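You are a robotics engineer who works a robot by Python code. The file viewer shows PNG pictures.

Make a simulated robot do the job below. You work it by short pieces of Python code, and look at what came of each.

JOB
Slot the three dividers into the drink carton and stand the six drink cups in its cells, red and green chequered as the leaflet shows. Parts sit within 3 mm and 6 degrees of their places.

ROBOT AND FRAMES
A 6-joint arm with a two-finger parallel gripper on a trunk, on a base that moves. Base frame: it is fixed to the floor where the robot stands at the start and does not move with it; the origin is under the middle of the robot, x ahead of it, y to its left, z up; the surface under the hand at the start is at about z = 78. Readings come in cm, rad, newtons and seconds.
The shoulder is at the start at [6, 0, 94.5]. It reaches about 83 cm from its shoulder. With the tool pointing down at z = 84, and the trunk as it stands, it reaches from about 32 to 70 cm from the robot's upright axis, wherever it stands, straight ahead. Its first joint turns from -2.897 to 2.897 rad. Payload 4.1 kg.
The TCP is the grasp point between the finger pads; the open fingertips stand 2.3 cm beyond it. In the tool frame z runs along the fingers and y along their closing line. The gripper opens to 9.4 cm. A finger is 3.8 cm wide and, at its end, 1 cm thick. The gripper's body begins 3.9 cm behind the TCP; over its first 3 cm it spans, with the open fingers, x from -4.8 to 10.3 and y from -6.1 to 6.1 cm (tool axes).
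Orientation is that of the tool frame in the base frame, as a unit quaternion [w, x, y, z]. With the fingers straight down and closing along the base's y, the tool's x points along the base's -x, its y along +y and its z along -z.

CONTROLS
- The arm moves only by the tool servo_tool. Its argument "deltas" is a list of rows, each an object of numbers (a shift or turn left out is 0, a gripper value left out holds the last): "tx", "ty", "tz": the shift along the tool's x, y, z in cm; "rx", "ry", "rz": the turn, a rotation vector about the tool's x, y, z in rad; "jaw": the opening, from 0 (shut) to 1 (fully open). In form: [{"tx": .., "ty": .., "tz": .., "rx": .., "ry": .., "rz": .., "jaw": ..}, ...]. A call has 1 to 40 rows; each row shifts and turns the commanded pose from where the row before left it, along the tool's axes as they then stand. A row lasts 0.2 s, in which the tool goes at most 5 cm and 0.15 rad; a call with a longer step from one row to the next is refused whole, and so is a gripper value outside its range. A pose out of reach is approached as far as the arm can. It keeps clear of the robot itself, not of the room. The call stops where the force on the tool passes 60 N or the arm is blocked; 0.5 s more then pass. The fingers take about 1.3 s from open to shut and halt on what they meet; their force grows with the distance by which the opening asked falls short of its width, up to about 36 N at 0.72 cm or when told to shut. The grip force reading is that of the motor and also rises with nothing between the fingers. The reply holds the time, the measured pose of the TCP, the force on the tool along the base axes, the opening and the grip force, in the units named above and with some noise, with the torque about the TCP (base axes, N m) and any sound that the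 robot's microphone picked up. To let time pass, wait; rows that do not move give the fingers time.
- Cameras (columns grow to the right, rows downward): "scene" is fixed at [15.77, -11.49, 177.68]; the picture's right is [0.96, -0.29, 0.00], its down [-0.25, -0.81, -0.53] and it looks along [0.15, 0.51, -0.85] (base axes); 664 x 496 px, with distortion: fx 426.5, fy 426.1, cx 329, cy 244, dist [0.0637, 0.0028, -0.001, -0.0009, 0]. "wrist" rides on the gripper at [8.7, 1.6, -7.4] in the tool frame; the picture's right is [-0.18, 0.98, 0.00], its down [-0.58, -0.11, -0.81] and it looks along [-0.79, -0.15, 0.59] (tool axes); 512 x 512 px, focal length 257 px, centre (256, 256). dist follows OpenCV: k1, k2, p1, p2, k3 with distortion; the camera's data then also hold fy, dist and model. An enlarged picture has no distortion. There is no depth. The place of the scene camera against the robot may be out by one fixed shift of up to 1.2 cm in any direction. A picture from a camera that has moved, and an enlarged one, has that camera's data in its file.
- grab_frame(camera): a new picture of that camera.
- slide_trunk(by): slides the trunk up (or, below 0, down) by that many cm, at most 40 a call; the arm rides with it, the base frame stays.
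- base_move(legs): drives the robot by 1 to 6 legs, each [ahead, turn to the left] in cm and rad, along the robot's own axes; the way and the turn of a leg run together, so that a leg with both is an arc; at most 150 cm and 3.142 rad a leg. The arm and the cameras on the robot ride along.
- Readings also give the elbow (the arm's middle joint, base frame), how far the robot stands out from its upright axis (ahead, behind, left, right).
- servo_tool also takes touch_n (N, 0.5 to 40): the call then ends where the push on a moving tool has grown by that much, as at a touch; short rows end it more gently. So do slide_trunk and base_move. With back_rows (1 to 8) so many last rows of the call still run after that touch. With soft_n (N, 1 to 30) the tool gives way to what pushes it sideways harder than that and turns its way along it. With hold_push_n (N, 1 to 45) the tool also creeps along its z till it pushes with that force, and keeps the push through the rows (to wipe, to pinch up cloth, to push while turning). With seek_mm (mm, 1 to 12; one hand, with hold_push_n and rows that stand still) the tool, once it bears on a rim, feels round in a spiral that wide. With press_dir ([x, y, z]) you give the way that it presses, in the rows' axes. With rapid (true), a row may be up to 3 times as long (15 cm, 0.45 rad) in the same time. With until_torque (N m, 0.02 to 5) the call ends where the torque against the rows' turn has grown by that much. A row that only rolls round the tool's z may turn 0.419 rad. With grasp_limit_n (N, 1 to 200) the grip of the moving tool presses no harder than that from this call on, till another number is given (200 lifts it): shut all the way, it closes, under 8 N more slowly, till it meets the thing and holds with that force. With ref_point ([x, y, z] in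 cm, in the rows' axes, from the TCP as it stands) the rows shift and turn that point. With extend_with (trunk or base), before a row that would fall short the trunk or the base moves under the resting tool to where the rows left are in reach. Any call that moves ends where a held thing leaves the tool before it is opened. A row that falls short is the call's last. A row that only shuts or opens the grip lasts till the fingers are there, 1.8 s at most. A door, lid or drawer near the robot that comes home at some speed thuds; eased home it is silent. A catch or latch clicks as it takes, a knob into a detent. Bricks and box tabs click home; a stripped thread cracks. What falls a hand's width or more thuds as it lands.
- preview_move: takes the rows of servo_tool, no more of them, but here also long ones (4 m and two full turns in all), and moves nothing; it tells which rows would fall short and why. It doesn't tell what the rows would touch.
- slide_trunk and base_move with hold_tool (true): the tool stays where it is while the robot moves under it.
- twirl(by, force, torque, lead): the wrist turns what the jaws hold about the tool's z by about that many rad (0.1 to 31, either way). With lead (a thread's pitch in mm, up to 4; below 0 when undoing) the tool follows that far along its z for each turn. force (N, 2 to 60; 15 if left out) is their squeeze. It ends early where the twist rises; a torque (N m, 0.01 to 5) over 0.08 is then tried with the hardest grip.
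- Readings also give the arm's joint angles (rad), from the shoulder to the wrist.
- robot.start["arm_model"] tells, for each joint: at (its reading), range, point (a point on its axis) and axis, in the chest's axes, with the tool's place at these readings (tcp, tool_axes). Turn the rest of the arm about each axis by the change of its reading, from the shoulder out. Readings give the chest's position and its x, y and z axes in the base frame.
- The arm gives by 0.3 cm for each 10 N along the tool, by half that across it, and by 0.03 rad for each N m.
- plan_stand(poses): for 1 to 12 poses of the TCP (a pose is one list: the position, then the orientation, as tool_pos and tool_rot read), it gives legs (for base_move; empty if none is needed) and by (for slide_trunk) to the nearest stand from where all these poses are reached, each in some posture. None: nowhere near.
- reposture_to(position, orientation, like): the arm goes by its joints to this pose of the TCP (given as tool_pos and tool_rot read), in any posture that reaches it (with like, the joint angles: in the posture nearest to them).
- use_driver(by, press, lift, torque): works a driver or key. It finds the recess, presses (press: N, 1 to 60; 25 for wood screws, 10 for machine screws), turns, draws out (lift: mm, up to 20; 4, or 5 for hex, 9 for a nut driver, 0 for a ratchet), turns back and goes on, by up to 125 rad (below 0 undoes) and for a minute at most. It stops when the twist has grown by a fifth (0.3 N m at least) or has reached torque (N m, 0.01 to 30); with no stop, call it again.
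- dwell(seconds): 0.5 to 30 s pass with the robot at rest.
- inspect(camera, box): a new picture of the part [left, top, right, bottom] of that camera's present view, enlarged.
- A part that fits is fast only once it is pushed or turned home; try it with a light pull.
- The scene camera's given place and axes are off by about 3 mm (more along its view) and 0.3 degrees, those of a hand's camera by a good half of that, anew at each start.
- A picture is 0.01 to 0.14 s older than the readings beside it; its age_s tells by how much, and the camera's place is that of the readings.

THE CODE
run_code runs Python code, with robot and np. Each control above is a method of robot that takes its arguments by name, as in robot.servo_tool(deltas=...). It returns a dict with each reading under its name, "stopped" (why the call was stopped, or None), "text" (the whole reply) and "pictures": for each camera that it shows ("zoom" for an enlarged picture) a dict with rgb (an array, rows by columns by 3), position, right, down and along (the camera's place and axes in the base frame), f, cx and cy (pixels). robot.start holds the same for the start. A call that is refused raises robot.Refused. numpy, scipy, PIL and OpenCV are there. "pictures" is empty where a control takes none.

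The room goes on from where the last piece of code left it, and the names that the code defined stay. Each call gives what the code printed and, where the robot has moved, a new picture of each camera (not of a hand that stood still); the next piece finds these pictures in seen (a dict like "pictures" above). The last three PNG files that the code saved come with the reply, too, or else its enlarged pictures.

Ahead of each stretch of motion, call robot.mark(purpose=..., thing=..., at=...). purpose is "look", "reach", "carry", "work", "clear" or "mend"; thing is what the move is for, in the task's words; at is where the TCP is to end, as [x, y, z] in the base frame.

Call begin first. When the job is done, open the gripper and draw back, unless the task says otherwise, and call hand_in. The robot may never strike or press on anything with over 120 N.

Request:
begin()

```text
The code runs in /workdir/runs/start0.
time_s: 0.0
tool_pos: [30.28, 30.49, 108.07]
tool_rot: [0.0, 0.0, 1.0, 0.0]
force: [1.0, 0.8, 0.3]
wrist_torque: [-0.02, -0.01, 0.03]
finger_gap: 9.38
finger_force: 0.0
joint angles: [-0.899, 0.049, 0.0, 1.623, 0.0, 1.471, 0.899]
elbow: [9.31, 3.89, 125.29]
trunk travel left (down, up): [-37.5, 21.5]
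robot x, y, heading: [0.08, 0.04, -0.001]
stands out: [35.5, 25.5, 36.6, 26.8]
chest position: [-0.04, -0.04, 94.49]
chest axes: [[1.0, 0.0, 0.0], [0.0, 1.0, -0.0001], [0.0, 0.0001, 1.0]]
at 0 s; pictures: scene, wrist
```

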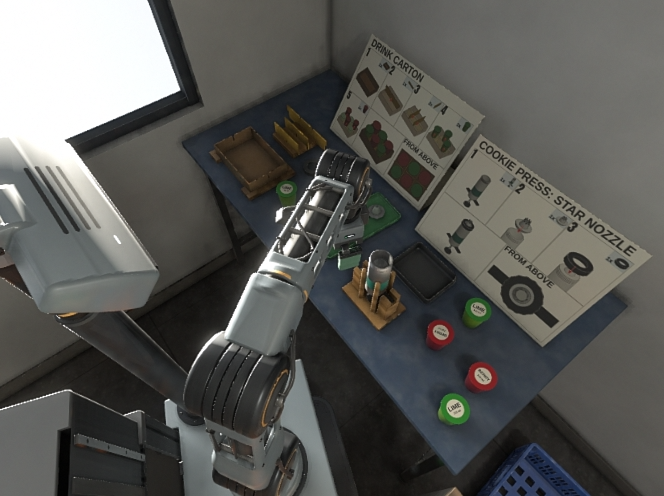

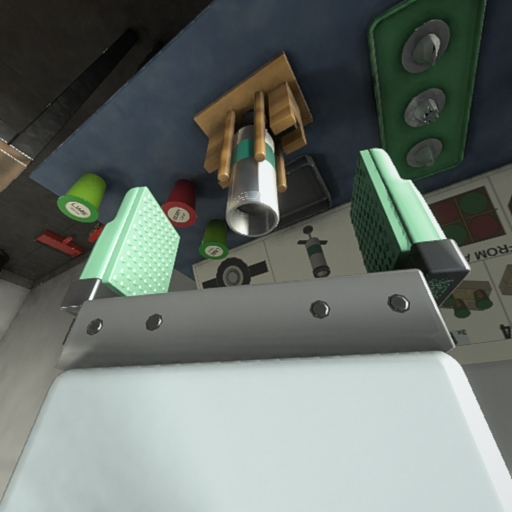

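```python
from PIL import Image
import cv2
print(robot.start.keys())
print(robot.start['arm_model'])
for k,v in robot.start['pictures'].items():
    print(k,{a:b for a,b in v.items() if a!='rgb'})
r=robot.inspect(camera='scene',box=[325,30,490,210]); Image.fromarray(r['pictures']['zoom']['rgb']).save('a.png')
print({a:b for a,b in r['pictures']['zoom'].items() if a!='rgb'}, r['pictures']['zoom']['rgb'].shape)
r=robot.inspect(camera='scene',box=[195,90,345,220]); Image.fromarray(r['pictures']['zoom']['rgb']).save('b.png')
r=robot.inspect(camera='scene',box=[400,280,540,440]); Image.fromarray(r['pictures']['zoom']['rgb']).save('c.png')
```

```text
dict_keys(['stopped', 'text', 'time_s', 'tool_pos', 'tool_rot', 'force', 'wrist_torque', 'finger_gap', 'finger_force', 'joint angles', 'elbow', 'trunk travel left (down, up)', 'robot x, y, heading', 'stands out', 'chest position', 'chest axes', 'pictures', 'arm_model'])
{'at': [-0.8985, 0.04817, 0.0, 1.62246, 0.0, 1.47096, 0.89832], 'range': [[-2.86234, 2.86234], [-1.46608, 2.05949], [0.0, 0.0], [0.03491, 2.56563], [-2.86234, 2.86234], [-2.00713, 2.00713], [-3.00197, 3.00197]], 'point': [[6.0, -0.01, -16.08], [6.0, -0.01, 0.01], [6.28, 0.34, 9.36], [9.19, 3.99, 31.01], [16.1, 12.67, 33.55], [30.29, 30.5, 31.26], [30.29, 30.5, 24.26]], 'axis': [[0.0, 0.0001, -1.0], [-0.7824, 0.6228, 0.0001], [0.0, 0.0, 0.0], [-0.7824, 0.6228, 0.0001], [0.6197, 0.7785, -0.0996], [-0.7824, 0.6228, 0.0], [0.0001, 0.0001, -1.0]], 'slides': [False, False, False, False, False, False, False], 'tcp': [30.29, 30.5, 13.56], 'tool_axes': [[-1.0, -0.0001, -0.0001], [-0.0001, 1.0, 0.0001], [0.0001, 0.0001, -1.0]]}
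scene {'position': array([ 15.77, -11.49, 177.68]), 'right': array([ 0.9565, -0.2916,  0.    ]), 'down': array([-0.2475, -0.8118, -0.5289]), 'along': array([ 0.1542,  0.5059, -0.8487]), 'f': 426.5, 'cx': 329.0, 'cy': 244.0, 'fy': 426.1, 'dist': array([ 0.0637,  0.0028, -0.001 , -0.0009,  0.    ]), 'model': 'radial', 'age_s': 0.024}
wrist {'position': array([ 21.63,  32.18, 115.65]), 'right': array([ 1.838e-01,  9.829e-01, -2.000e-04]), 'down': array([ 0.5814, -0.1086,  0.8063]), 'along': array([ 0.7925, -0.1483, -0.5915]), 'f': 256.9, 'cx': 256.0, 'cy': 256.0, 'age_s': 0.03}
{'position': array([ 15.77, -11.49, 177.68]), 'right': array([ 0.9565, -0.2916,  0.    ]), 'down': array([-0.2475, -0.8118, -0.5289]), 'along': array([ 0.1542,  0.5059, -0.8487]), 'f': 1200.2, 'cx': 112.9, 'cy': 592.6, 'age_s': 0.024} (498, 664, 3)
at 0 s; pictures: a.png, b.png, c.png
```

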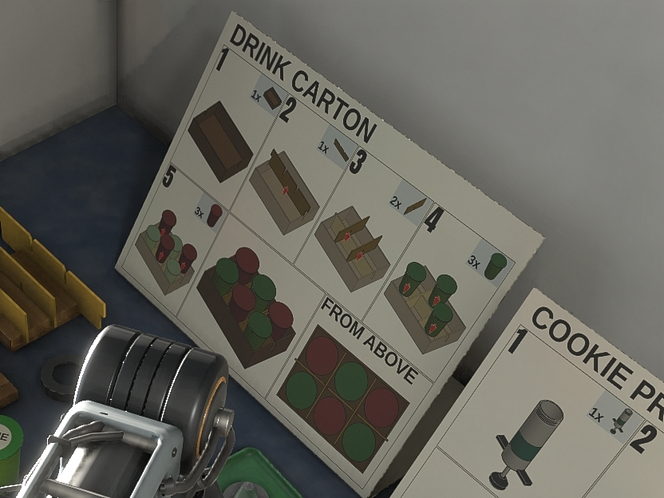

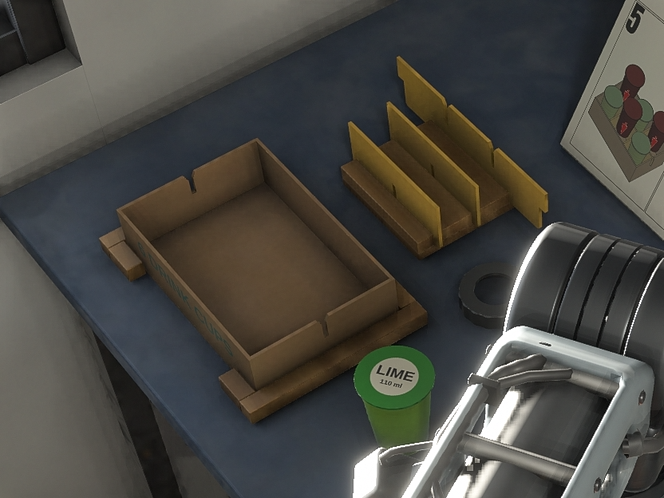

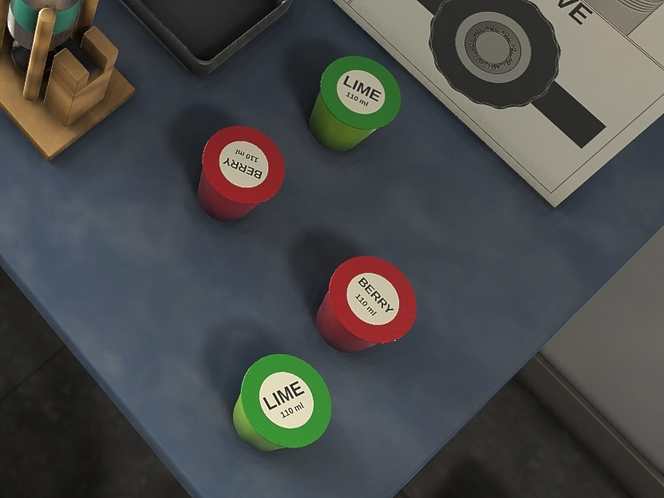

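```python
def zoom(cam,box,name):
    r=robot.inspect(camera=cam,box=box); p=r['pictures']['zoom']; Image.fromarray(p['rgb']).save(name); return p
z1=zoom('scene',[345,45,425,125],'a.png')
z2=zoom('scene',[395,85,475,165],'b.png')
z3=zoom('scene',[355,120,445,205],'c.png')
```

```text
at 0 s; pictures: a.png, b.png, c.png
```

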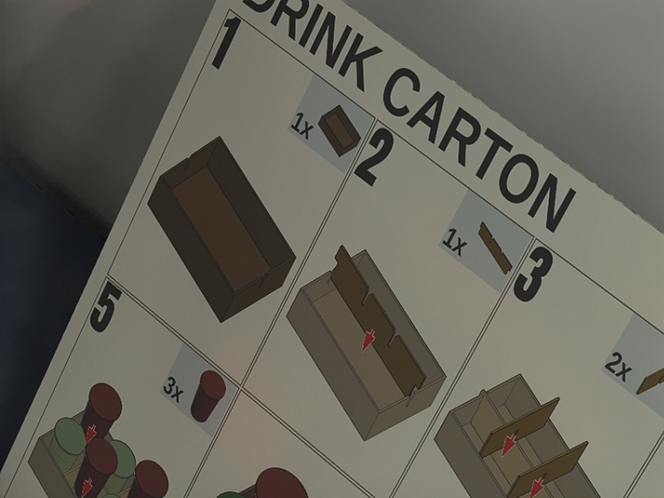

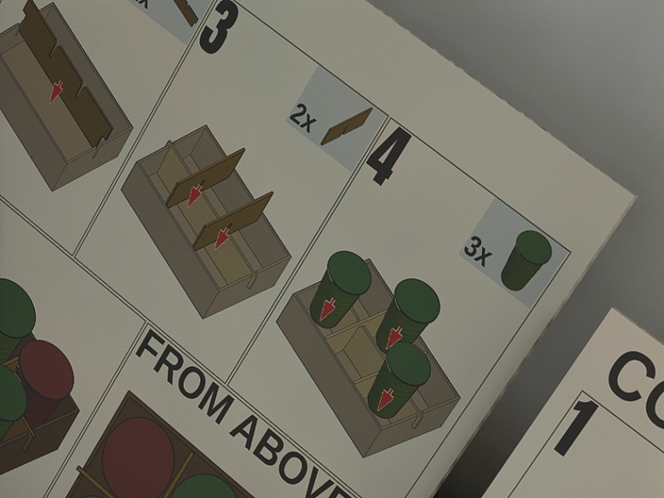

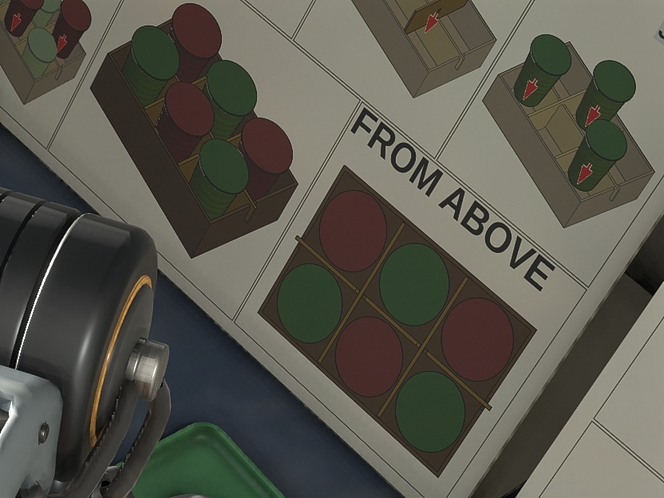

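```python
zc=zoom('scene',[205,120,300,205],'a.png')
zd=zoom('scene',[262,98,340,165],'b.png')
ze=zoom('scene',[270,170,420,300],'c.png')
for z in (zc,zd,ze): print({a:b for a,b in z.items() if a!='rgb'})
```

```text
{'position': array([ 15.77, -11.49, 177.68]), 'right': array([ 0.9565, -0.2916,  0.    ]), 'down': array([-0.2475, -0.8118, -0.5289]), 'along': array([ 0.1542,  0.5059, -0.8487]), 'f': 2511.7, 'cx': 779.3, 'cy': 726.1, 'age_s': 0.024}
{'position': array([ 15.77, -11.49, 177.68]), 'right': array([ 0.9565, -0.2916,  0.    ]), 'down': array([-0.2475, -0.8118, -0.5289]), 'along': array([ 0.1542,  0.5059, -0.8487]), 'f': 3209.4, 'cx': 541.5, 'cy': 1090.3, 'age_s': 0.024}
{'position': array([ 15.77, -11.49, 177.68]), 'right': array([ 0.9565, -0.2916,  0.    ]), 'down': array([-0.2475, -0.8118, -0.5289]), 'along': array([ 0.1542,  0.5059, -0.8487]), 'f': 1635.3, 'cx': 270.8, 'cy': 283.1, 'age_s': 0.024}
at 0 s; pictures: a.png, b.png, c.png
```

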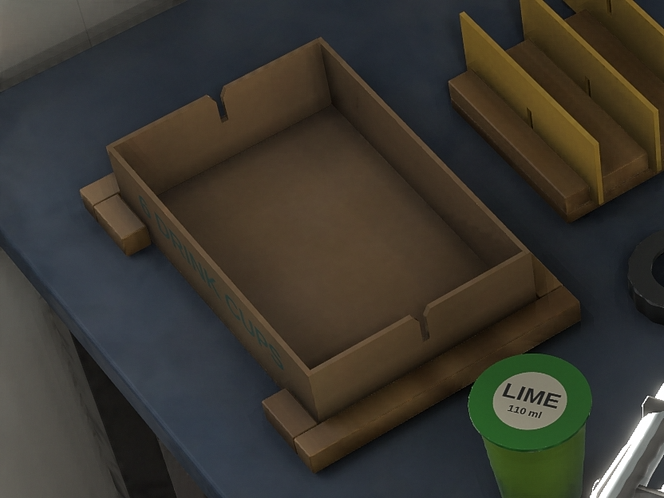

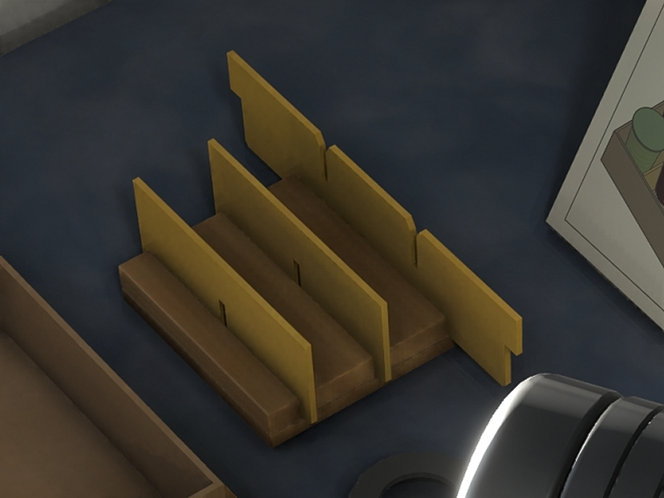

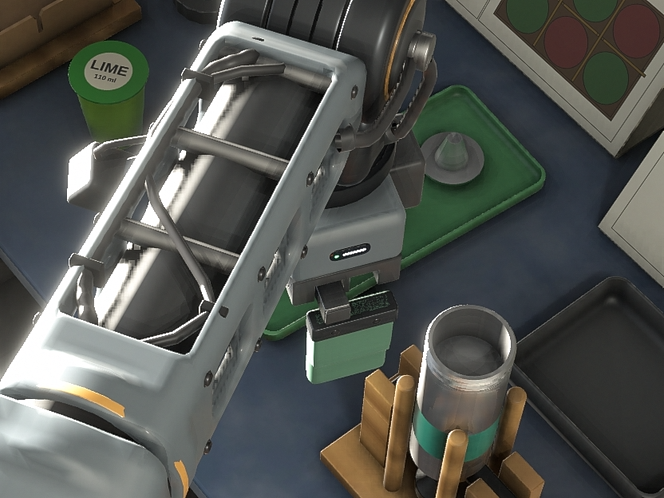

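```python
from scipy.spatial.transform import Rotation as Rot
from scipy.optimize import least_squares
np.set_printoptions(precision=3,suppress=True,linewidth=150)
def camR(p):
    R=np.array([p['right'],p['down'],p['along']],float).T
    u,s,vt=np.linalg.svd(R); return u@vt
def ray(p,u,v):
    if p.get('dist') is not None:
        K=np.array([[p['f'],0,p['cx']],[0,p.get('fy',p['f']),p['cy']],[0,0,1]])
        x,y=cv2.undistortPoints(np.array([[[u,v]]],float),K,np.array(p['dist']))[0,0]
    else:
        x,y=(u-p['cx'])/p['f'],(v-p['cy'])/p['f']
    d=camR(p)@np.array([x,y,1.]); return np.array(p['position'],float),d/np.linalg.norm(d)
def onz(p,u,v,z):
    o,d=ray(p,u,v); return o+d*(z-o[2])/d[2]
def proj(p,P):
    P=np.atleast_2d(np.array(P,float)); q=(P-np.array(p['position']))@camR(p)
    if p.get('dist') is not None:
        K=np.array([[p['f'],0,p['cx']],[0,p.get('fy',p['f']),p['cy']],[0,0,1]])
        return cv2.projectPoints(q,np.zeros(3),np.zeros(3),K,np.array(p['dist']))[0][:,0]
    return np.c_[q[:,0]/q[:,2]*p['f']+p['cx'],q[:,1]/q[:,2]*p['f']+p['cy']]
def vert(p,top,bot,zb):
    B=onz(p,*bot,zb)
    f=lambda h:(proj(p,B+[0,0,h[0]])[0]-top)
    s=least_squares(f,[5]); return B,s.x[0],s.fun
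S0=robot.start['pictures']['scene']; W0=robot.start['pictures']['wrist']
print('table corners',[onz(S0,*q,78) for q in [(182,143),(332,69),(628,305),(456,475)]])
print('carton vert',vert(zc,(310,373),(320,420),79.5), vert(zc,(321,38),(331,103),78.3))
for z in (82,83,84):
    c=[onz(zc,*q,z) for q in [(107,147),(321,38),(531,253),(310,373)]]
    print(z,np.array(c)[:,:2].tolist(),[np.linalg.norm(c[i]-c[(i+1)%4]) for i in range(4)])
print('long div',vert(zd,(520,318),(511,383),78.3))
print('short',vert(zd,(387,302),(390,378),78.3), vert(zd,(309,342),(316,421),78.3))
for nm,q in dict(g1=(287,188),g2=(479,309),g3=(455,408),r1=(441,332),r2=(483,376)).items(): print(nm,onz(S0,*q,85.5))
```

```text
table corners [array([ 0.166, 97.853, 78.   ]), array([ 56.879, 119.533,  78.   ]), array([99.104,  9.481, 78.   ]), array([ 42.409, -12.372,  78.   ])]
carton vert (array([16.955, 70.907, 79.5  ]), np.float64(3.5874027394487924), array([-1.449,  0.356])) (array([21.987, 93.688, 78.3  ]), np.float64(4.661970279503959), array([-3.184,  0.652]))
82 [[9.877738996612434, 90.03306427457838], [22.225294271130878, 94.755450533909], [29.34441988052218, 76.34369035901659], [17.040791663344415, 71.85563146900947]] [np.float64(13.21979777604797), np.float64(19.74018394493945), np.float64(13.096638496450337), np.float64(19.537870582725976)]
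83 [[9.939321992049177, 88.97199545899959], [22.157826730671736, 93.6450256746499], [29.20254676304181, 75.4256961035921], [17.02750997789976, 70.98454418358922]] [np.float64(13.081630993271549), np.float64(19.533869313407862), np.float64(12.959758913502492), np.float64(19.333670430314534)]
84 [[10.00090498748592, 87.9109266434208], [22.09035919021259, 92.53460081539082], [29.060673645561437, 74.50770184816759], [17.01422829245511, 70.11345689816896]] [np.float64(12.943464210495128), np.float64(19.327554681876315), np.float64(12.822879330554642), np.float64(19.129470277903103)]
long div (array([42.873, 81.843, 78.3  ]), np.float64(3.7437709486727235), array([-9.732,  0.11 ]))
short (array([38.055, 83.614, 78.3  ]), np.float64(4.360445149163709), array([-1.243,  0.069])) (array([34.427, 82.142, 78.3  ]), np.float64(4.559985709383036), array([ 0.322, -0.027]))
g1 [26.734 64.326 85.5  ]
g2 [60.48  16.421 85.5  ]
g3 [45.557 -1.623 85.5  ]
r1 [49.773 13.839 85.5  ]
r2 [54.047  2.507 85.5  ]
at 0 s; pictures: none, as the robot has not moved
```

```python
zb=zoom('scene',[0,250,420,496],'a.png')
im=S0['rgb'].astype(float); Image.fromarray((255*(im/255)**0.5).astype(np.uint8)).resize((1328,992),Image.LANCZOS).save('b.png')
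for q in [(303,360),(165,402),(345,480)]:
    print(q,[onz(S0,*q,z) for z in (20,40,60,76)])
def quat(R):
    q=Rot.from_matrix(R).as_quat(); return [q[3],q[0],q[1],q[2]]
def Rq(q): return Rot.from_quat([q[1],q[2],q[3],q[0]]).as_matrix()
R0=np.diag([-1.,1,-1])
def Rdown(yaw): return Rot.from_euler('z',yaw).as_matrix()@R0
th=np.radians(21)
P=lambda p,y:list(p)+quat(Rdown(y))
print(robot.plan_stand(poses=[P([39.5,91,83],th+np.pi/2),P([19.5,82.3,83],th+np.pi/2),P([31,87.5,83],th+np.pi/2),P([17,89,83],th)]))
print(robot.plan_stand(poses=[P([14.5,87.5,85],th),P([20,89.5,85],th),P([60.5,16.4,85],th),P([54,2.5,85],th),P([45.5,-1.6,85],th)]))
```

```text
(303, 360) [array([20.401, 36.749, 20.   ]), array([19.814, 30.631, 40.   ]), array([19.226, 24.512, 60.   ]), array([18.756, 19.617, 76.   ])]
(165, 402) [array([-29.224,  36.957,  20.   ]), array([-23.517,  30.812,  40.   ]), array([-17.81 ,  24.667,  60.   ]), array([-13.245,  19.751,  76.   ])]
(345, 480) [array([23.4  , -4.111, 20.   ]), array([22.432, -5.047, 40.   ]), array([21.464, -5.983, 60.   ]), array([20.69 , -6.731, 76.   ])]
{'stopped': None, 'text': 'legs: [[0.0, 1.25], [47.43, 0.0], [0.0, -1.25]]\nby: 20.0', 'legs': [[0.0, 1.25], [47.43, 0.0], [0.0, -1.25]], 'by': 20.0, 'pictures': {}}
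{'stopped': None, 'text': 'legs: [[0.0, 1.374], [38.24, 0.0], [0.0, -1.374]]\nby: 10.0', 'legs': [[0.0, 1.374], [38.24, 0.0], [0.0, -1.374]], 'by': 10.0, 'pictures': {}}
at 0 s; pictures: scene, wrist, a.png, b.png
```

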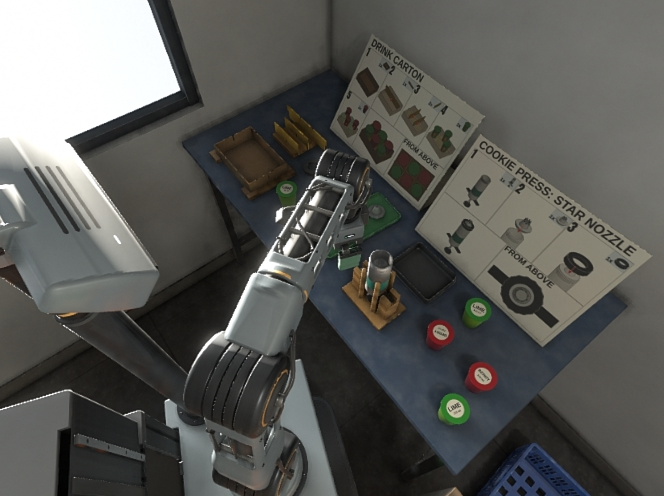

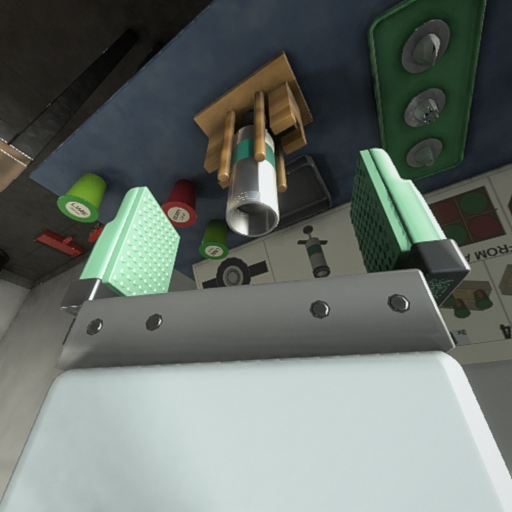

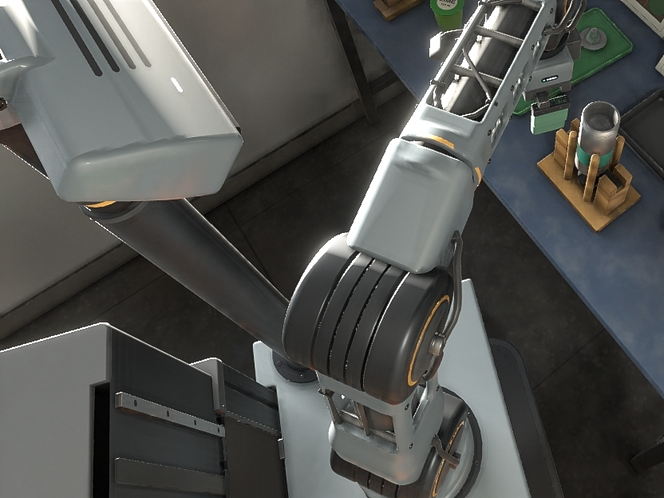

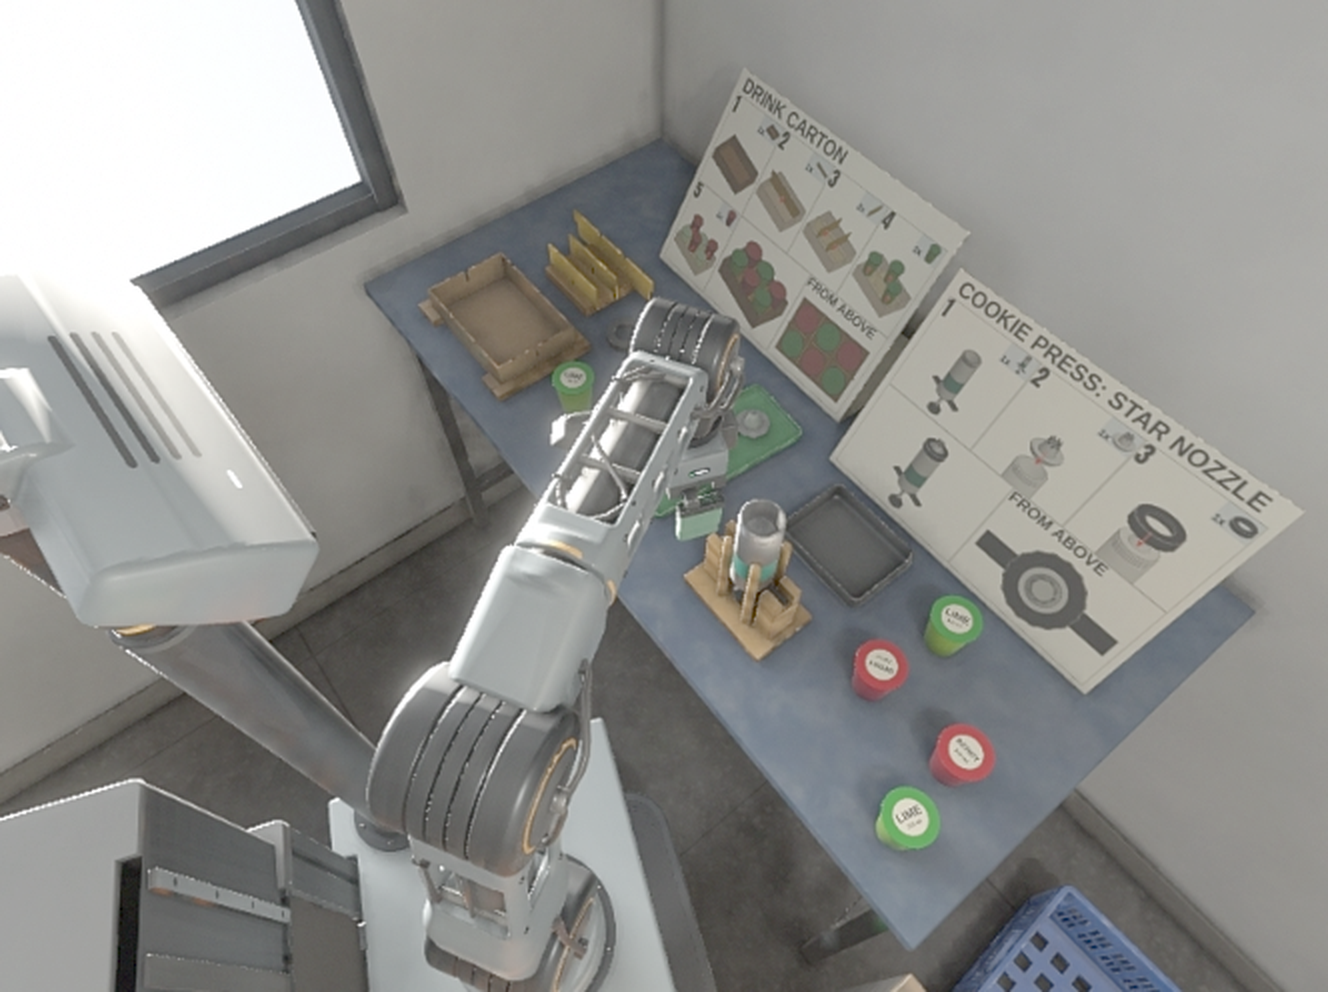

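```python
zk1=zoom('scene',[410,285,510,360],'a.png')
zk2=zoom('scene',[420,355,520,435],'b.png')
zw=zoom('wrist',[40,130,260,330],'c.png')
zk3=zoom('scene',[250,160,340,225],'d.png')
```

```text
at 0 s; pictures: b.png, c.png, d.png
```

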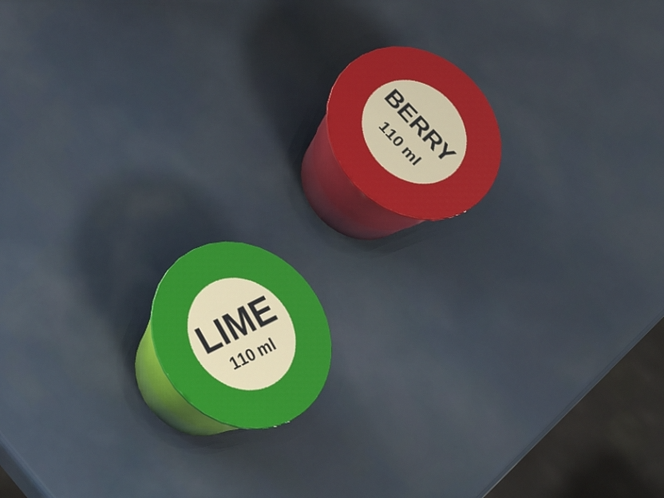

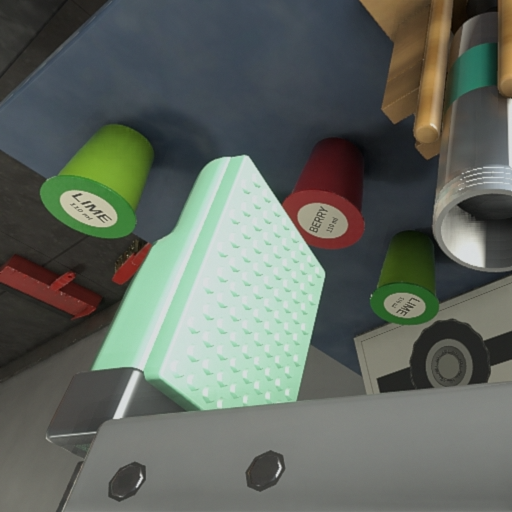

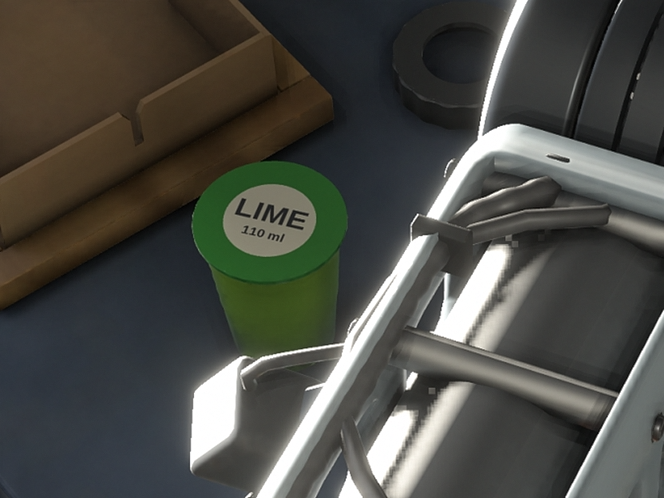

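```python
from scipy import ndimage as ndi
zw1=zoom('wrist',[40,155,130,245],'d.png')
zw2=zoom('wrist',[150,170,250,270],'d.png')
def samp(img,uv):
    return np.stack([ndi.map_coordinates(img[...,c],[uv[...,1],uv[...,0]],order=1,mode='nearest') for c in range(img.shape[2])],-1)
def edges(p,uv,nrm,w=6,sig=1.0,off=0.0):
    img=p.setdefault('_f',ndi.gaussian_filter(np.sqrt(p['rgb'].astype(float)/255)*255,(sig,sig,0)))
    t=np.arange(-w,w+.01,.25)
    pts=uv[:,None,:]+t[None,:,None]*nrm[:,None,:]-off
    v=samp(img,pts); g=np.linalg.norm(v[:,4:]-v[:,:-4],axis=2); tt=t[2:-2]
    i=g.argmax(1); 
    out=[]
    for k,j in enumerate(i):
        lo,hi=max(0,j-5),min(len(tt),j+6); ww=np.clip(g[k,lo:hi]-0.6*g[k,j],0,None)+1e-9
        out.append((tt[lo:hi]*ww).sum()/ww.sum())
    return uv+np.array(out)[:,None]*nrm, g.max(1)
def circ(c,r,a): return np.c_[c[0]+r*np.cos(a),c[1]+r*np.sin(a),np.full(len(a),c[2])]
def circ_edges(p,c,r,a,w):
    uv=proj(p,circ(c,r,a)); t=proj(p,circ(c,r,a+1e-3))-uv; t/=np.linalg.norm(t,axis=1)[:,None]
    return edges(p,uv,np.c_[t[:,1],-t[:,0]],w)
def backz(p,uv,z): return np.array([onz(p,u,v,z) for u,v in uv])
def fitcirc(p,u,v,z,r,a=None,ws=(10,5,3)):
    a=np.linspace(0,2*np.pi,60,endpoint=False) if a is None else a
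    c=onz(p,u,v,z)
    for w in ws:
        e,g=circ_edges(p,c,r,a,w); Q=backz(p,e,z)
        s=least_squares(lambda x:np.hypot(Q[:,0]-x[0],Q[:,1]-x[1])-x[2],[c[0],c[1],r],loss='soft_l1',f_scale=0.02)
        c=np.array([s.x[0],s.x[1],z]); r=s.x[2]
    return c,r,np.median(abs(s.fun))
def tri(rays):
    A=np.zeros((3,3));b=np.zeros(3)
    for o,d in rays:
        M=np.eye(3)-np.outer(d,d);A+=M;b+=M@o
    X=np.linalg.solve(A,b); return X,[np.linalg.norm((np.eye(3)-np.outer(d,d))@(X-o)) for o,d in rays]
Image.fromarray(np.hstack([zw1['rgb'],zw2['rgb']])).save('a.png'); Image.fromarray(zk1['rgb']).save('b.png')
for nm,p,q in [('g3',zk2,(242,334)),('r2',zk2,(414,132)),('g1',zk3,(270,220))]:
    print(nm,fitcirc(p,*q,84.5,1.7),fitcirc(p,*q,84.5,2.9))
```

```text
g3 (array([45.881, -1.586, 84.5  ]), np.float64(1.7714209966725647), np.float64(0.0015020584334246578)) (array([45.85, -1.59, 84.5 ]), np.float64(2.9537983752959676), np.float64(0.00817358945705271))
r2 (array([54.46,  2.71, 84.5 ]), np.float64(1.7713114024485321), np.float64(0.0015253330035428503)) (array([54.441,  2.707, 84.5  ]), np.float64(2.9488199510268838), np.float64(0.003760565512277214))
g1 (array([26.673, 64.992, 84.5  ]), np.float64(1.765915745960228), np.float64(0.0018575689750967017)) (array([26.657, 64.949, 84.5  ]), np.float64(2.9575876646804944), np.float64(0.011364093482068682))
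at 0 s; pictures: d.png, a.png, b.png
```

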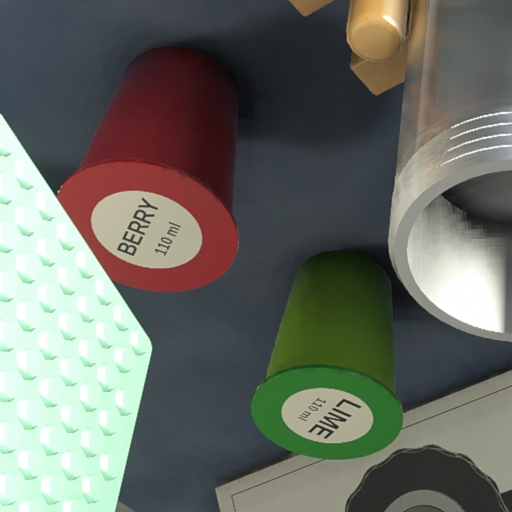

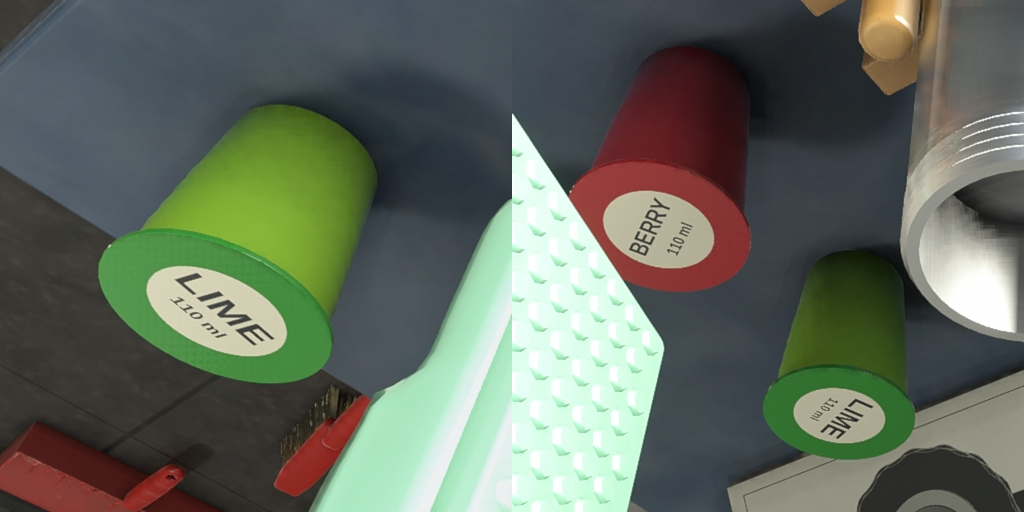

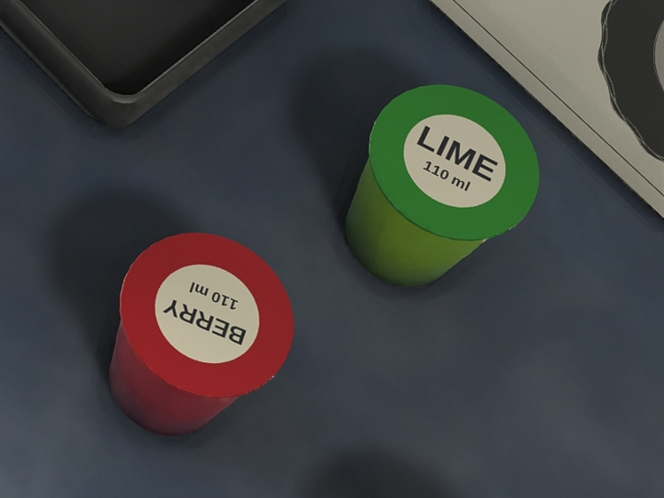

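```python
for z in (84.5,85.5,86.5):
    print('z',z)
    for nm,p,q,pw,qw in [('g3',zk2,(242,334),zw1,(217,310)),('r1',zk1,(207,314),zw2,(146,229)),('g2',zk1,(454,160),zw2,(327,415))]:
        a=fitcirc(p,*q,z,1.75); b=fitcirc(pw,*qw,z,1.75)
        print(nm,a[0],round(a[1],3),b[0],round(b[1],3),round(b[2],4),b[0]-a[0])
# cup bottom from wrist
for nm,pw,qw,pts in [('g3',zw1,(217,310),[(262,106),(290,106),(330,118),(360,140),(376,168)]),('g2',zw2,(327,415),[(305,260),(325,251),(350,251),(378,260)])]:
    c=fitcirc(pw,*qw,85.5,1.75)[0]
    for z in (77.5,78,78.5,79):
        Q=backz(pw,pts,z); print(nm,z,np.hypot(*(Q-c)[:,:2].T))
for nm,p,q,pts in [('g2',zk1,(454,160),[(346,232),(356,260),(380,280),(410,286),(435,280)]),('g3',zk2,(242,334),[(136,370),(145,402),(170,426),(200,435)])]:
    c=fitcirc(p,*q,85.5,1.75)[0]
    for z in (77.5,78,78.5,79):
        Q=backz(p,pts,z); print(nm,z,np.hypot(*(Q-c)[:,:2].T))
```

```text
z 84.5
g3 [45.881 -1.586 84.5  ] 1.771 [45.366 -2.061 84.5  ] 1.778 0.0023 [-0.515 -0.475  0.   ]
r1 [50.068 14.12  84.5  ] 1.77 [49.504 13.708 84.5  ] 1.778 0.0018 [-0.564 -0.412  0.   ]
g2 [60.808 16.738 84.5  ] 1.77 [60.241 16.382 84.5  ] 1.783 0.0026 [-0.567 -0.356  0.   ]
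z 85.5
g3 [45.557 -1.692 85.5  ] 1.752 [44.604 -0.962 85.5  ] 1.721 0.0022 [-0.954  0.731  0.   ]
r1 [49.7   13.845 85.5  ] 1.751 [48.609 14.301 85.5  ] 1.721 0.0017 [-1.091  0.456  0.   ]
g2 [60.325 16.435 85.5  ] 1.751 [59.002 16.889 85.5  ] 1.726 0.0025 [-1.323  0.454  0.   ]
z 86.5
g3 [45.234 -1.799 86.5  ] 1.733 [43.842  0.138 86.5  ] 1.664 0.0021 [-1.393  1.936  0.   ]
r1 [49.332 13.57  86.5  ] 1.732 [47.714 14.894 86.5  ] 1.664 0.0016 [-1.617  1.324  0.   ]
g2 [59.842 16.132 86.5  ] 1.732 [57.762 17.396 86.5  ] 1.669 0.0024 [-2.079  1.264  0.   ]
g3 77.5 [1.679 1.112 0.766 1.089 1.701]
g3 78 [1.666 1.365 1.284 1.421 1.697]
g3 78.5 [1.816 1.744 1.803 1.843 1.852]
g3 79 [2.094 2.183 2.321 2.305 2.132]
g2 77.5 [1.674 1.016 0.708 1.355]
g2 78 [1.672 1.341 1.224 1.578]
g2 78.5 [1.832 1.764 1.742 1.923]
g2 79 [2.117 2.23  2.261 2.335]
g2 77.5 [1.675 1.499 1.481 1.633 1.942]
g2 78 [1.781 1.729 1.728 1.783 1.962]
g2 78.5 [1.916 1.966 1.977 1.956 2.017]
g2 79 [2.076 2.206 2.227 2.146 2.102]
g3 77.5 [1.705 1.674 1.696 1.843]
g3 78 [1.809 1.82  1.826 1.909]
g3 78.5 [1.919 1.967 1.959 1.985]
g3 79 [2.034 2.114 2.094 2.069]
at 0 s; pictures: none, as the robot has not moved
```

```python
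th=np.radians(20.97)
A=np.array([np.cos(th),np.sin(th),0]);B=np.array([-np.sin(th),np.cos(th),0]);Z=np.array([0,0,1.])
def ab(P): P=np.array(P,float); return np.stack([P@A,P@B,P@Z],-1)
def xyz(a,b=None,z=None):
    if b is None: a,b,z=a
    return a*A+b*B+z*Z
sh=np.array([-0.55,-0.41,0])
for nm,q in [('L1',(231,52)),('L2',(520,318)),('S2a',(211,140)),('S2b',(386,302)),('S1a',(136,179)),('S1b',(308,342))]: print(nm,ab(onz(zd,*q,82.6)+sh))
print('carton',ab([onz(zc,*q,82.8)+sh for q in [(107,147),(321,38),(531,253),(310,373)]]))
cups={}
for nm,p,q in [('g1',zk3,(270,220)),('g3',zk2,(242,334)),('r2',zk2,(414,132)),('r1',zk1,(207,314)),('g2',zk1,(454,160))]:
    cups[nm]=fitcirc(p,*q,84.55,1.77)[0]+sh; print(nm,ab(cups[nm]))
o,d=ray(ze,470,342); X,e=tri([(o+sh,d),ray(W0,251,217)]); print('press top',ab(X),e)
print('leaflet feet',ab([onz(S0,*q,78)+sh for q in [(330,128),(419,209),(415,229),(543,346)]]))
for q in [(372,35),(485,116)]:
    print([ab(onz(S0,*q,z)+sh) for z in (95,100,105)])
print('edge',ab([onz(S0,*q,78)+sh for q in [(182,143),(456,475),(332,69)]]))
print('legs',ab([onz(S0,*q,0)+sh for q in [(240,262),(408,472),(450,490)]]))
```

```text
L1 [68.537 80.72  82.6  ]
L2 [68.641 60.202 82.6  ]
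S2a [64.669 76.686 82.6  ]
S2b [64.843 64.319 82.6  ]
S1a [60.794 76.676 82.6  ]
S1b [60.98  64.449 82.6  ]
carton [[40.526 79.539 82.8  ]
 [53.636 79.529 82.8  ]
 [53.694 59.954 82.8  ]
 [40.708 60.165 82.8  ]]
g1 [47.485 50.919 84.55 ]
g3 [ 41.597 -18.086  84.55 ]
r2 [ 51.14  -17.145  84.55 ]
r1 [51.122 -4.926 84.55 ]
g2 [62.083 -6.324 84.55 ]
press top [46.772 12.605 97.952] [np.float64(0.14503783130144637), np.float64(0.14503783130145625)]
leaflet feet [[ 76.102  67.79   78.   ]
 [ 76.01   25.85   78.   ]
 [ 70.239  21.509  78.   ]
 [ 70.512 -21.019  78.   ]]
[array([101.197,  78.021,  95.   ]), array([ 95.679,  72.301, 100.   ]), array([ 90.162,  66.581, 105.   ])]
[array([101.242,  30.456,  95.   ]), array([ 95.722,  27.613, 100.   ]), array([ 90.201,  24.77 , 105.   ])]
edge [[ 34.514  91.126  78.   ]
 [ 34.512 -26.916  78.   ]
 [ 95.23   91.074  78.   ]]
legs [[ 38.311  88.87    0.   ]
 [ 40.632 -23.909   0.   ]
 [ 48.612 -36.85    0.   ]]
at 0 s; pictures: none, as the robot has not moved
```

```python
h=np.radians(85)
L,rr=np.linalg.solve([[np.sin(h),1-np.cos(h)],[np.cos(h),np.sin(h)]],[35.5,12.3]); print(L,rr)
robot.mark(purpose='reach',thing='long divider',at=list(xyz(42.6,66,108)))
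r=robot.slide_trunk(by=10,hold_tool=True); print(r['text'])
r=robot.base_move(legs=[[0,th+h],[L,0],[rr*h,-h]]); print(r['text'])
```

```text
26.441451787959135 10.033656723169475
time_s: 2.0
tool_pos: [30.23, 30.56, 107.9]
tool_rot: [0.0, 0.0, 1.0, -0.001]
force: [0.0, 0.3, -0.1]
wrist_torque: [-0.01, 0.02, 0.03]
finger_gap: 9.38
finger_force: 0.0
joint angles: [-0.899, 0.093, 0.0, 1.868, 0.0, 1.182, 0.899]
elbow: [9.74, 5.11, 134.96]
trunk travel left (down, up): [-47.5, 11.5]
robot x, y, heading: [0.08, 0.04, -0.001]
stands out: [35.5, 25.5, 36.7, 26.8]
chest position: [-0.12, -0.02, 104.33]
chest axes: [[1.0, 0.0, 0.0], [0.0, 1.0, -0.0001], [0.0, 0.0001, 1.0]]
time_s: 12.0
tool_pos: [14.82, 77.66, 108.07]
tool_rot: [0.0, -0.191, 0.982, 0.001]
force: [-0.7, 0.1, 0.8]
wrist_torque: [-0.01, -0.02, 0.0]
finger_gap: 9.38
finger_force: 0.0
joint angles: [-0.899, 0.091, 0.0, 1.866, 0.0, 1.185, 0.899]
elbow: [5.57, 46.42, 135.0]
trunk travel left (down, up): [-47.4, 11.6]
robot x, y, heading: [-1.98, 38.04, 0.379]
stands out: [35.5, 25.5, 36.7, 26.8]
chest position: [-1.8, 38.0, 104.35]
chest axes: [[0.9273, 0.3742, 0.0003], [-0.3742, 0.9273, -0.0001], [-0.0004, 0.0, 1.0]]
at 12 s; pictures: scene, wrist
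```

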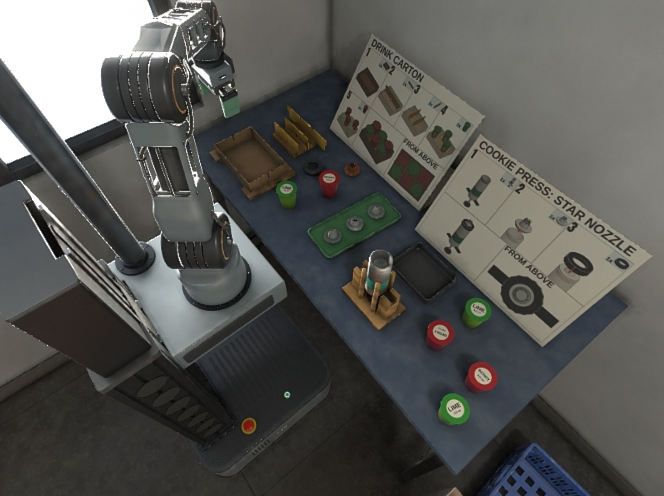

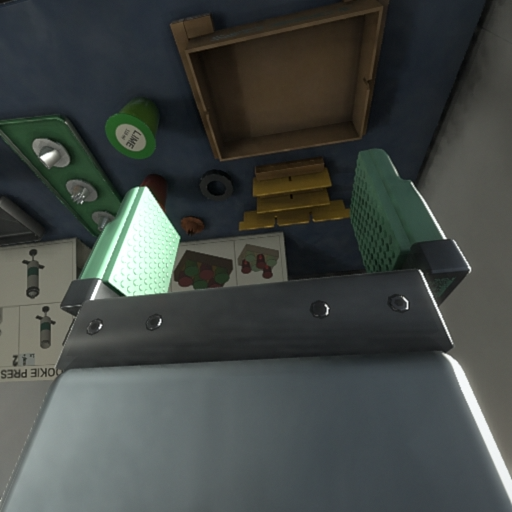

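```python
last=r
W1=seen['wrist']; S1=seen['scene']
print({a:b for a,b in W1.items() if a!='rgb'})
def bright(p,name,g=0.6,scale=2):
    im=(255*(p['rgb']/255.)**g).astype(np.uint8)
    Image.fromarray(im).resize((im.shape[1]*scale,im.shape[0]*scale),Image.BICUBIC).save(name)
w1c=zoom('wrist',[165,0,395,175],'a.png'); bright(w1c,'a.png')
w1d=zoom('wrist',[230,140,360,250],'b.png'); bright(w1d,'b.png')
w1g=zoom('wrist',[95,85,185,175],'d.png')
zk4=zoom('scene',[265,150,375,225],'c.png')
for z in (w1c,w1d,w1g): print({a:b for a,b in z.items() if a!='rgb'})
```

```text
{'position': array([  6.15,  75.83, 115.59]), 'right': array([-0.197,  0.98 ,  0.001]), 'down': array([0.579, 0.116, 0.807]), 'along': array([ 0.791,  0.16 , -0.591]), 'f': 256.9, 'cx': 256.0, 'cy': 256.0, 'age_s': 0.047}
{'position': array([  6.15,  75.83, 115.59]), 'right': array([-0.197,  0.98 ,  0.001]), 'down': array([0.579, 0.116, 0.807]), 'along': array([ 0.791,  0.16 , -0.591]), 'f': 571.8, 'cx': 202.6, 'cy': 569.9, 'age_s': 0.047}
{'position': array([  6.15,  75.83, 115.59]), 'right': array([-0.197,  0.98 ,  0.001]), 'down': array([0.579, 0.116, 0.807]), 'along': array([ 0.791,  0.16 , -0.591]), 'f': 1011.6, 'cx': 102.4, 'cy': 496.2, 'age_s': 0.047}
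{'position': array([  6.15,  75.83, 115.59]), 'right': array([-0.197,  0.98 ,  0.001]), 'down': array([0.579, 0.116, 0.807]), 'along': array([ 0.791,  0.16 , -0.591]), 'f': 1461.2, 'cx': 915.9, 'cy': 972.8, 'age_s': 0.047}
at 12 s; pictures: b.png, d.png, c.png
```

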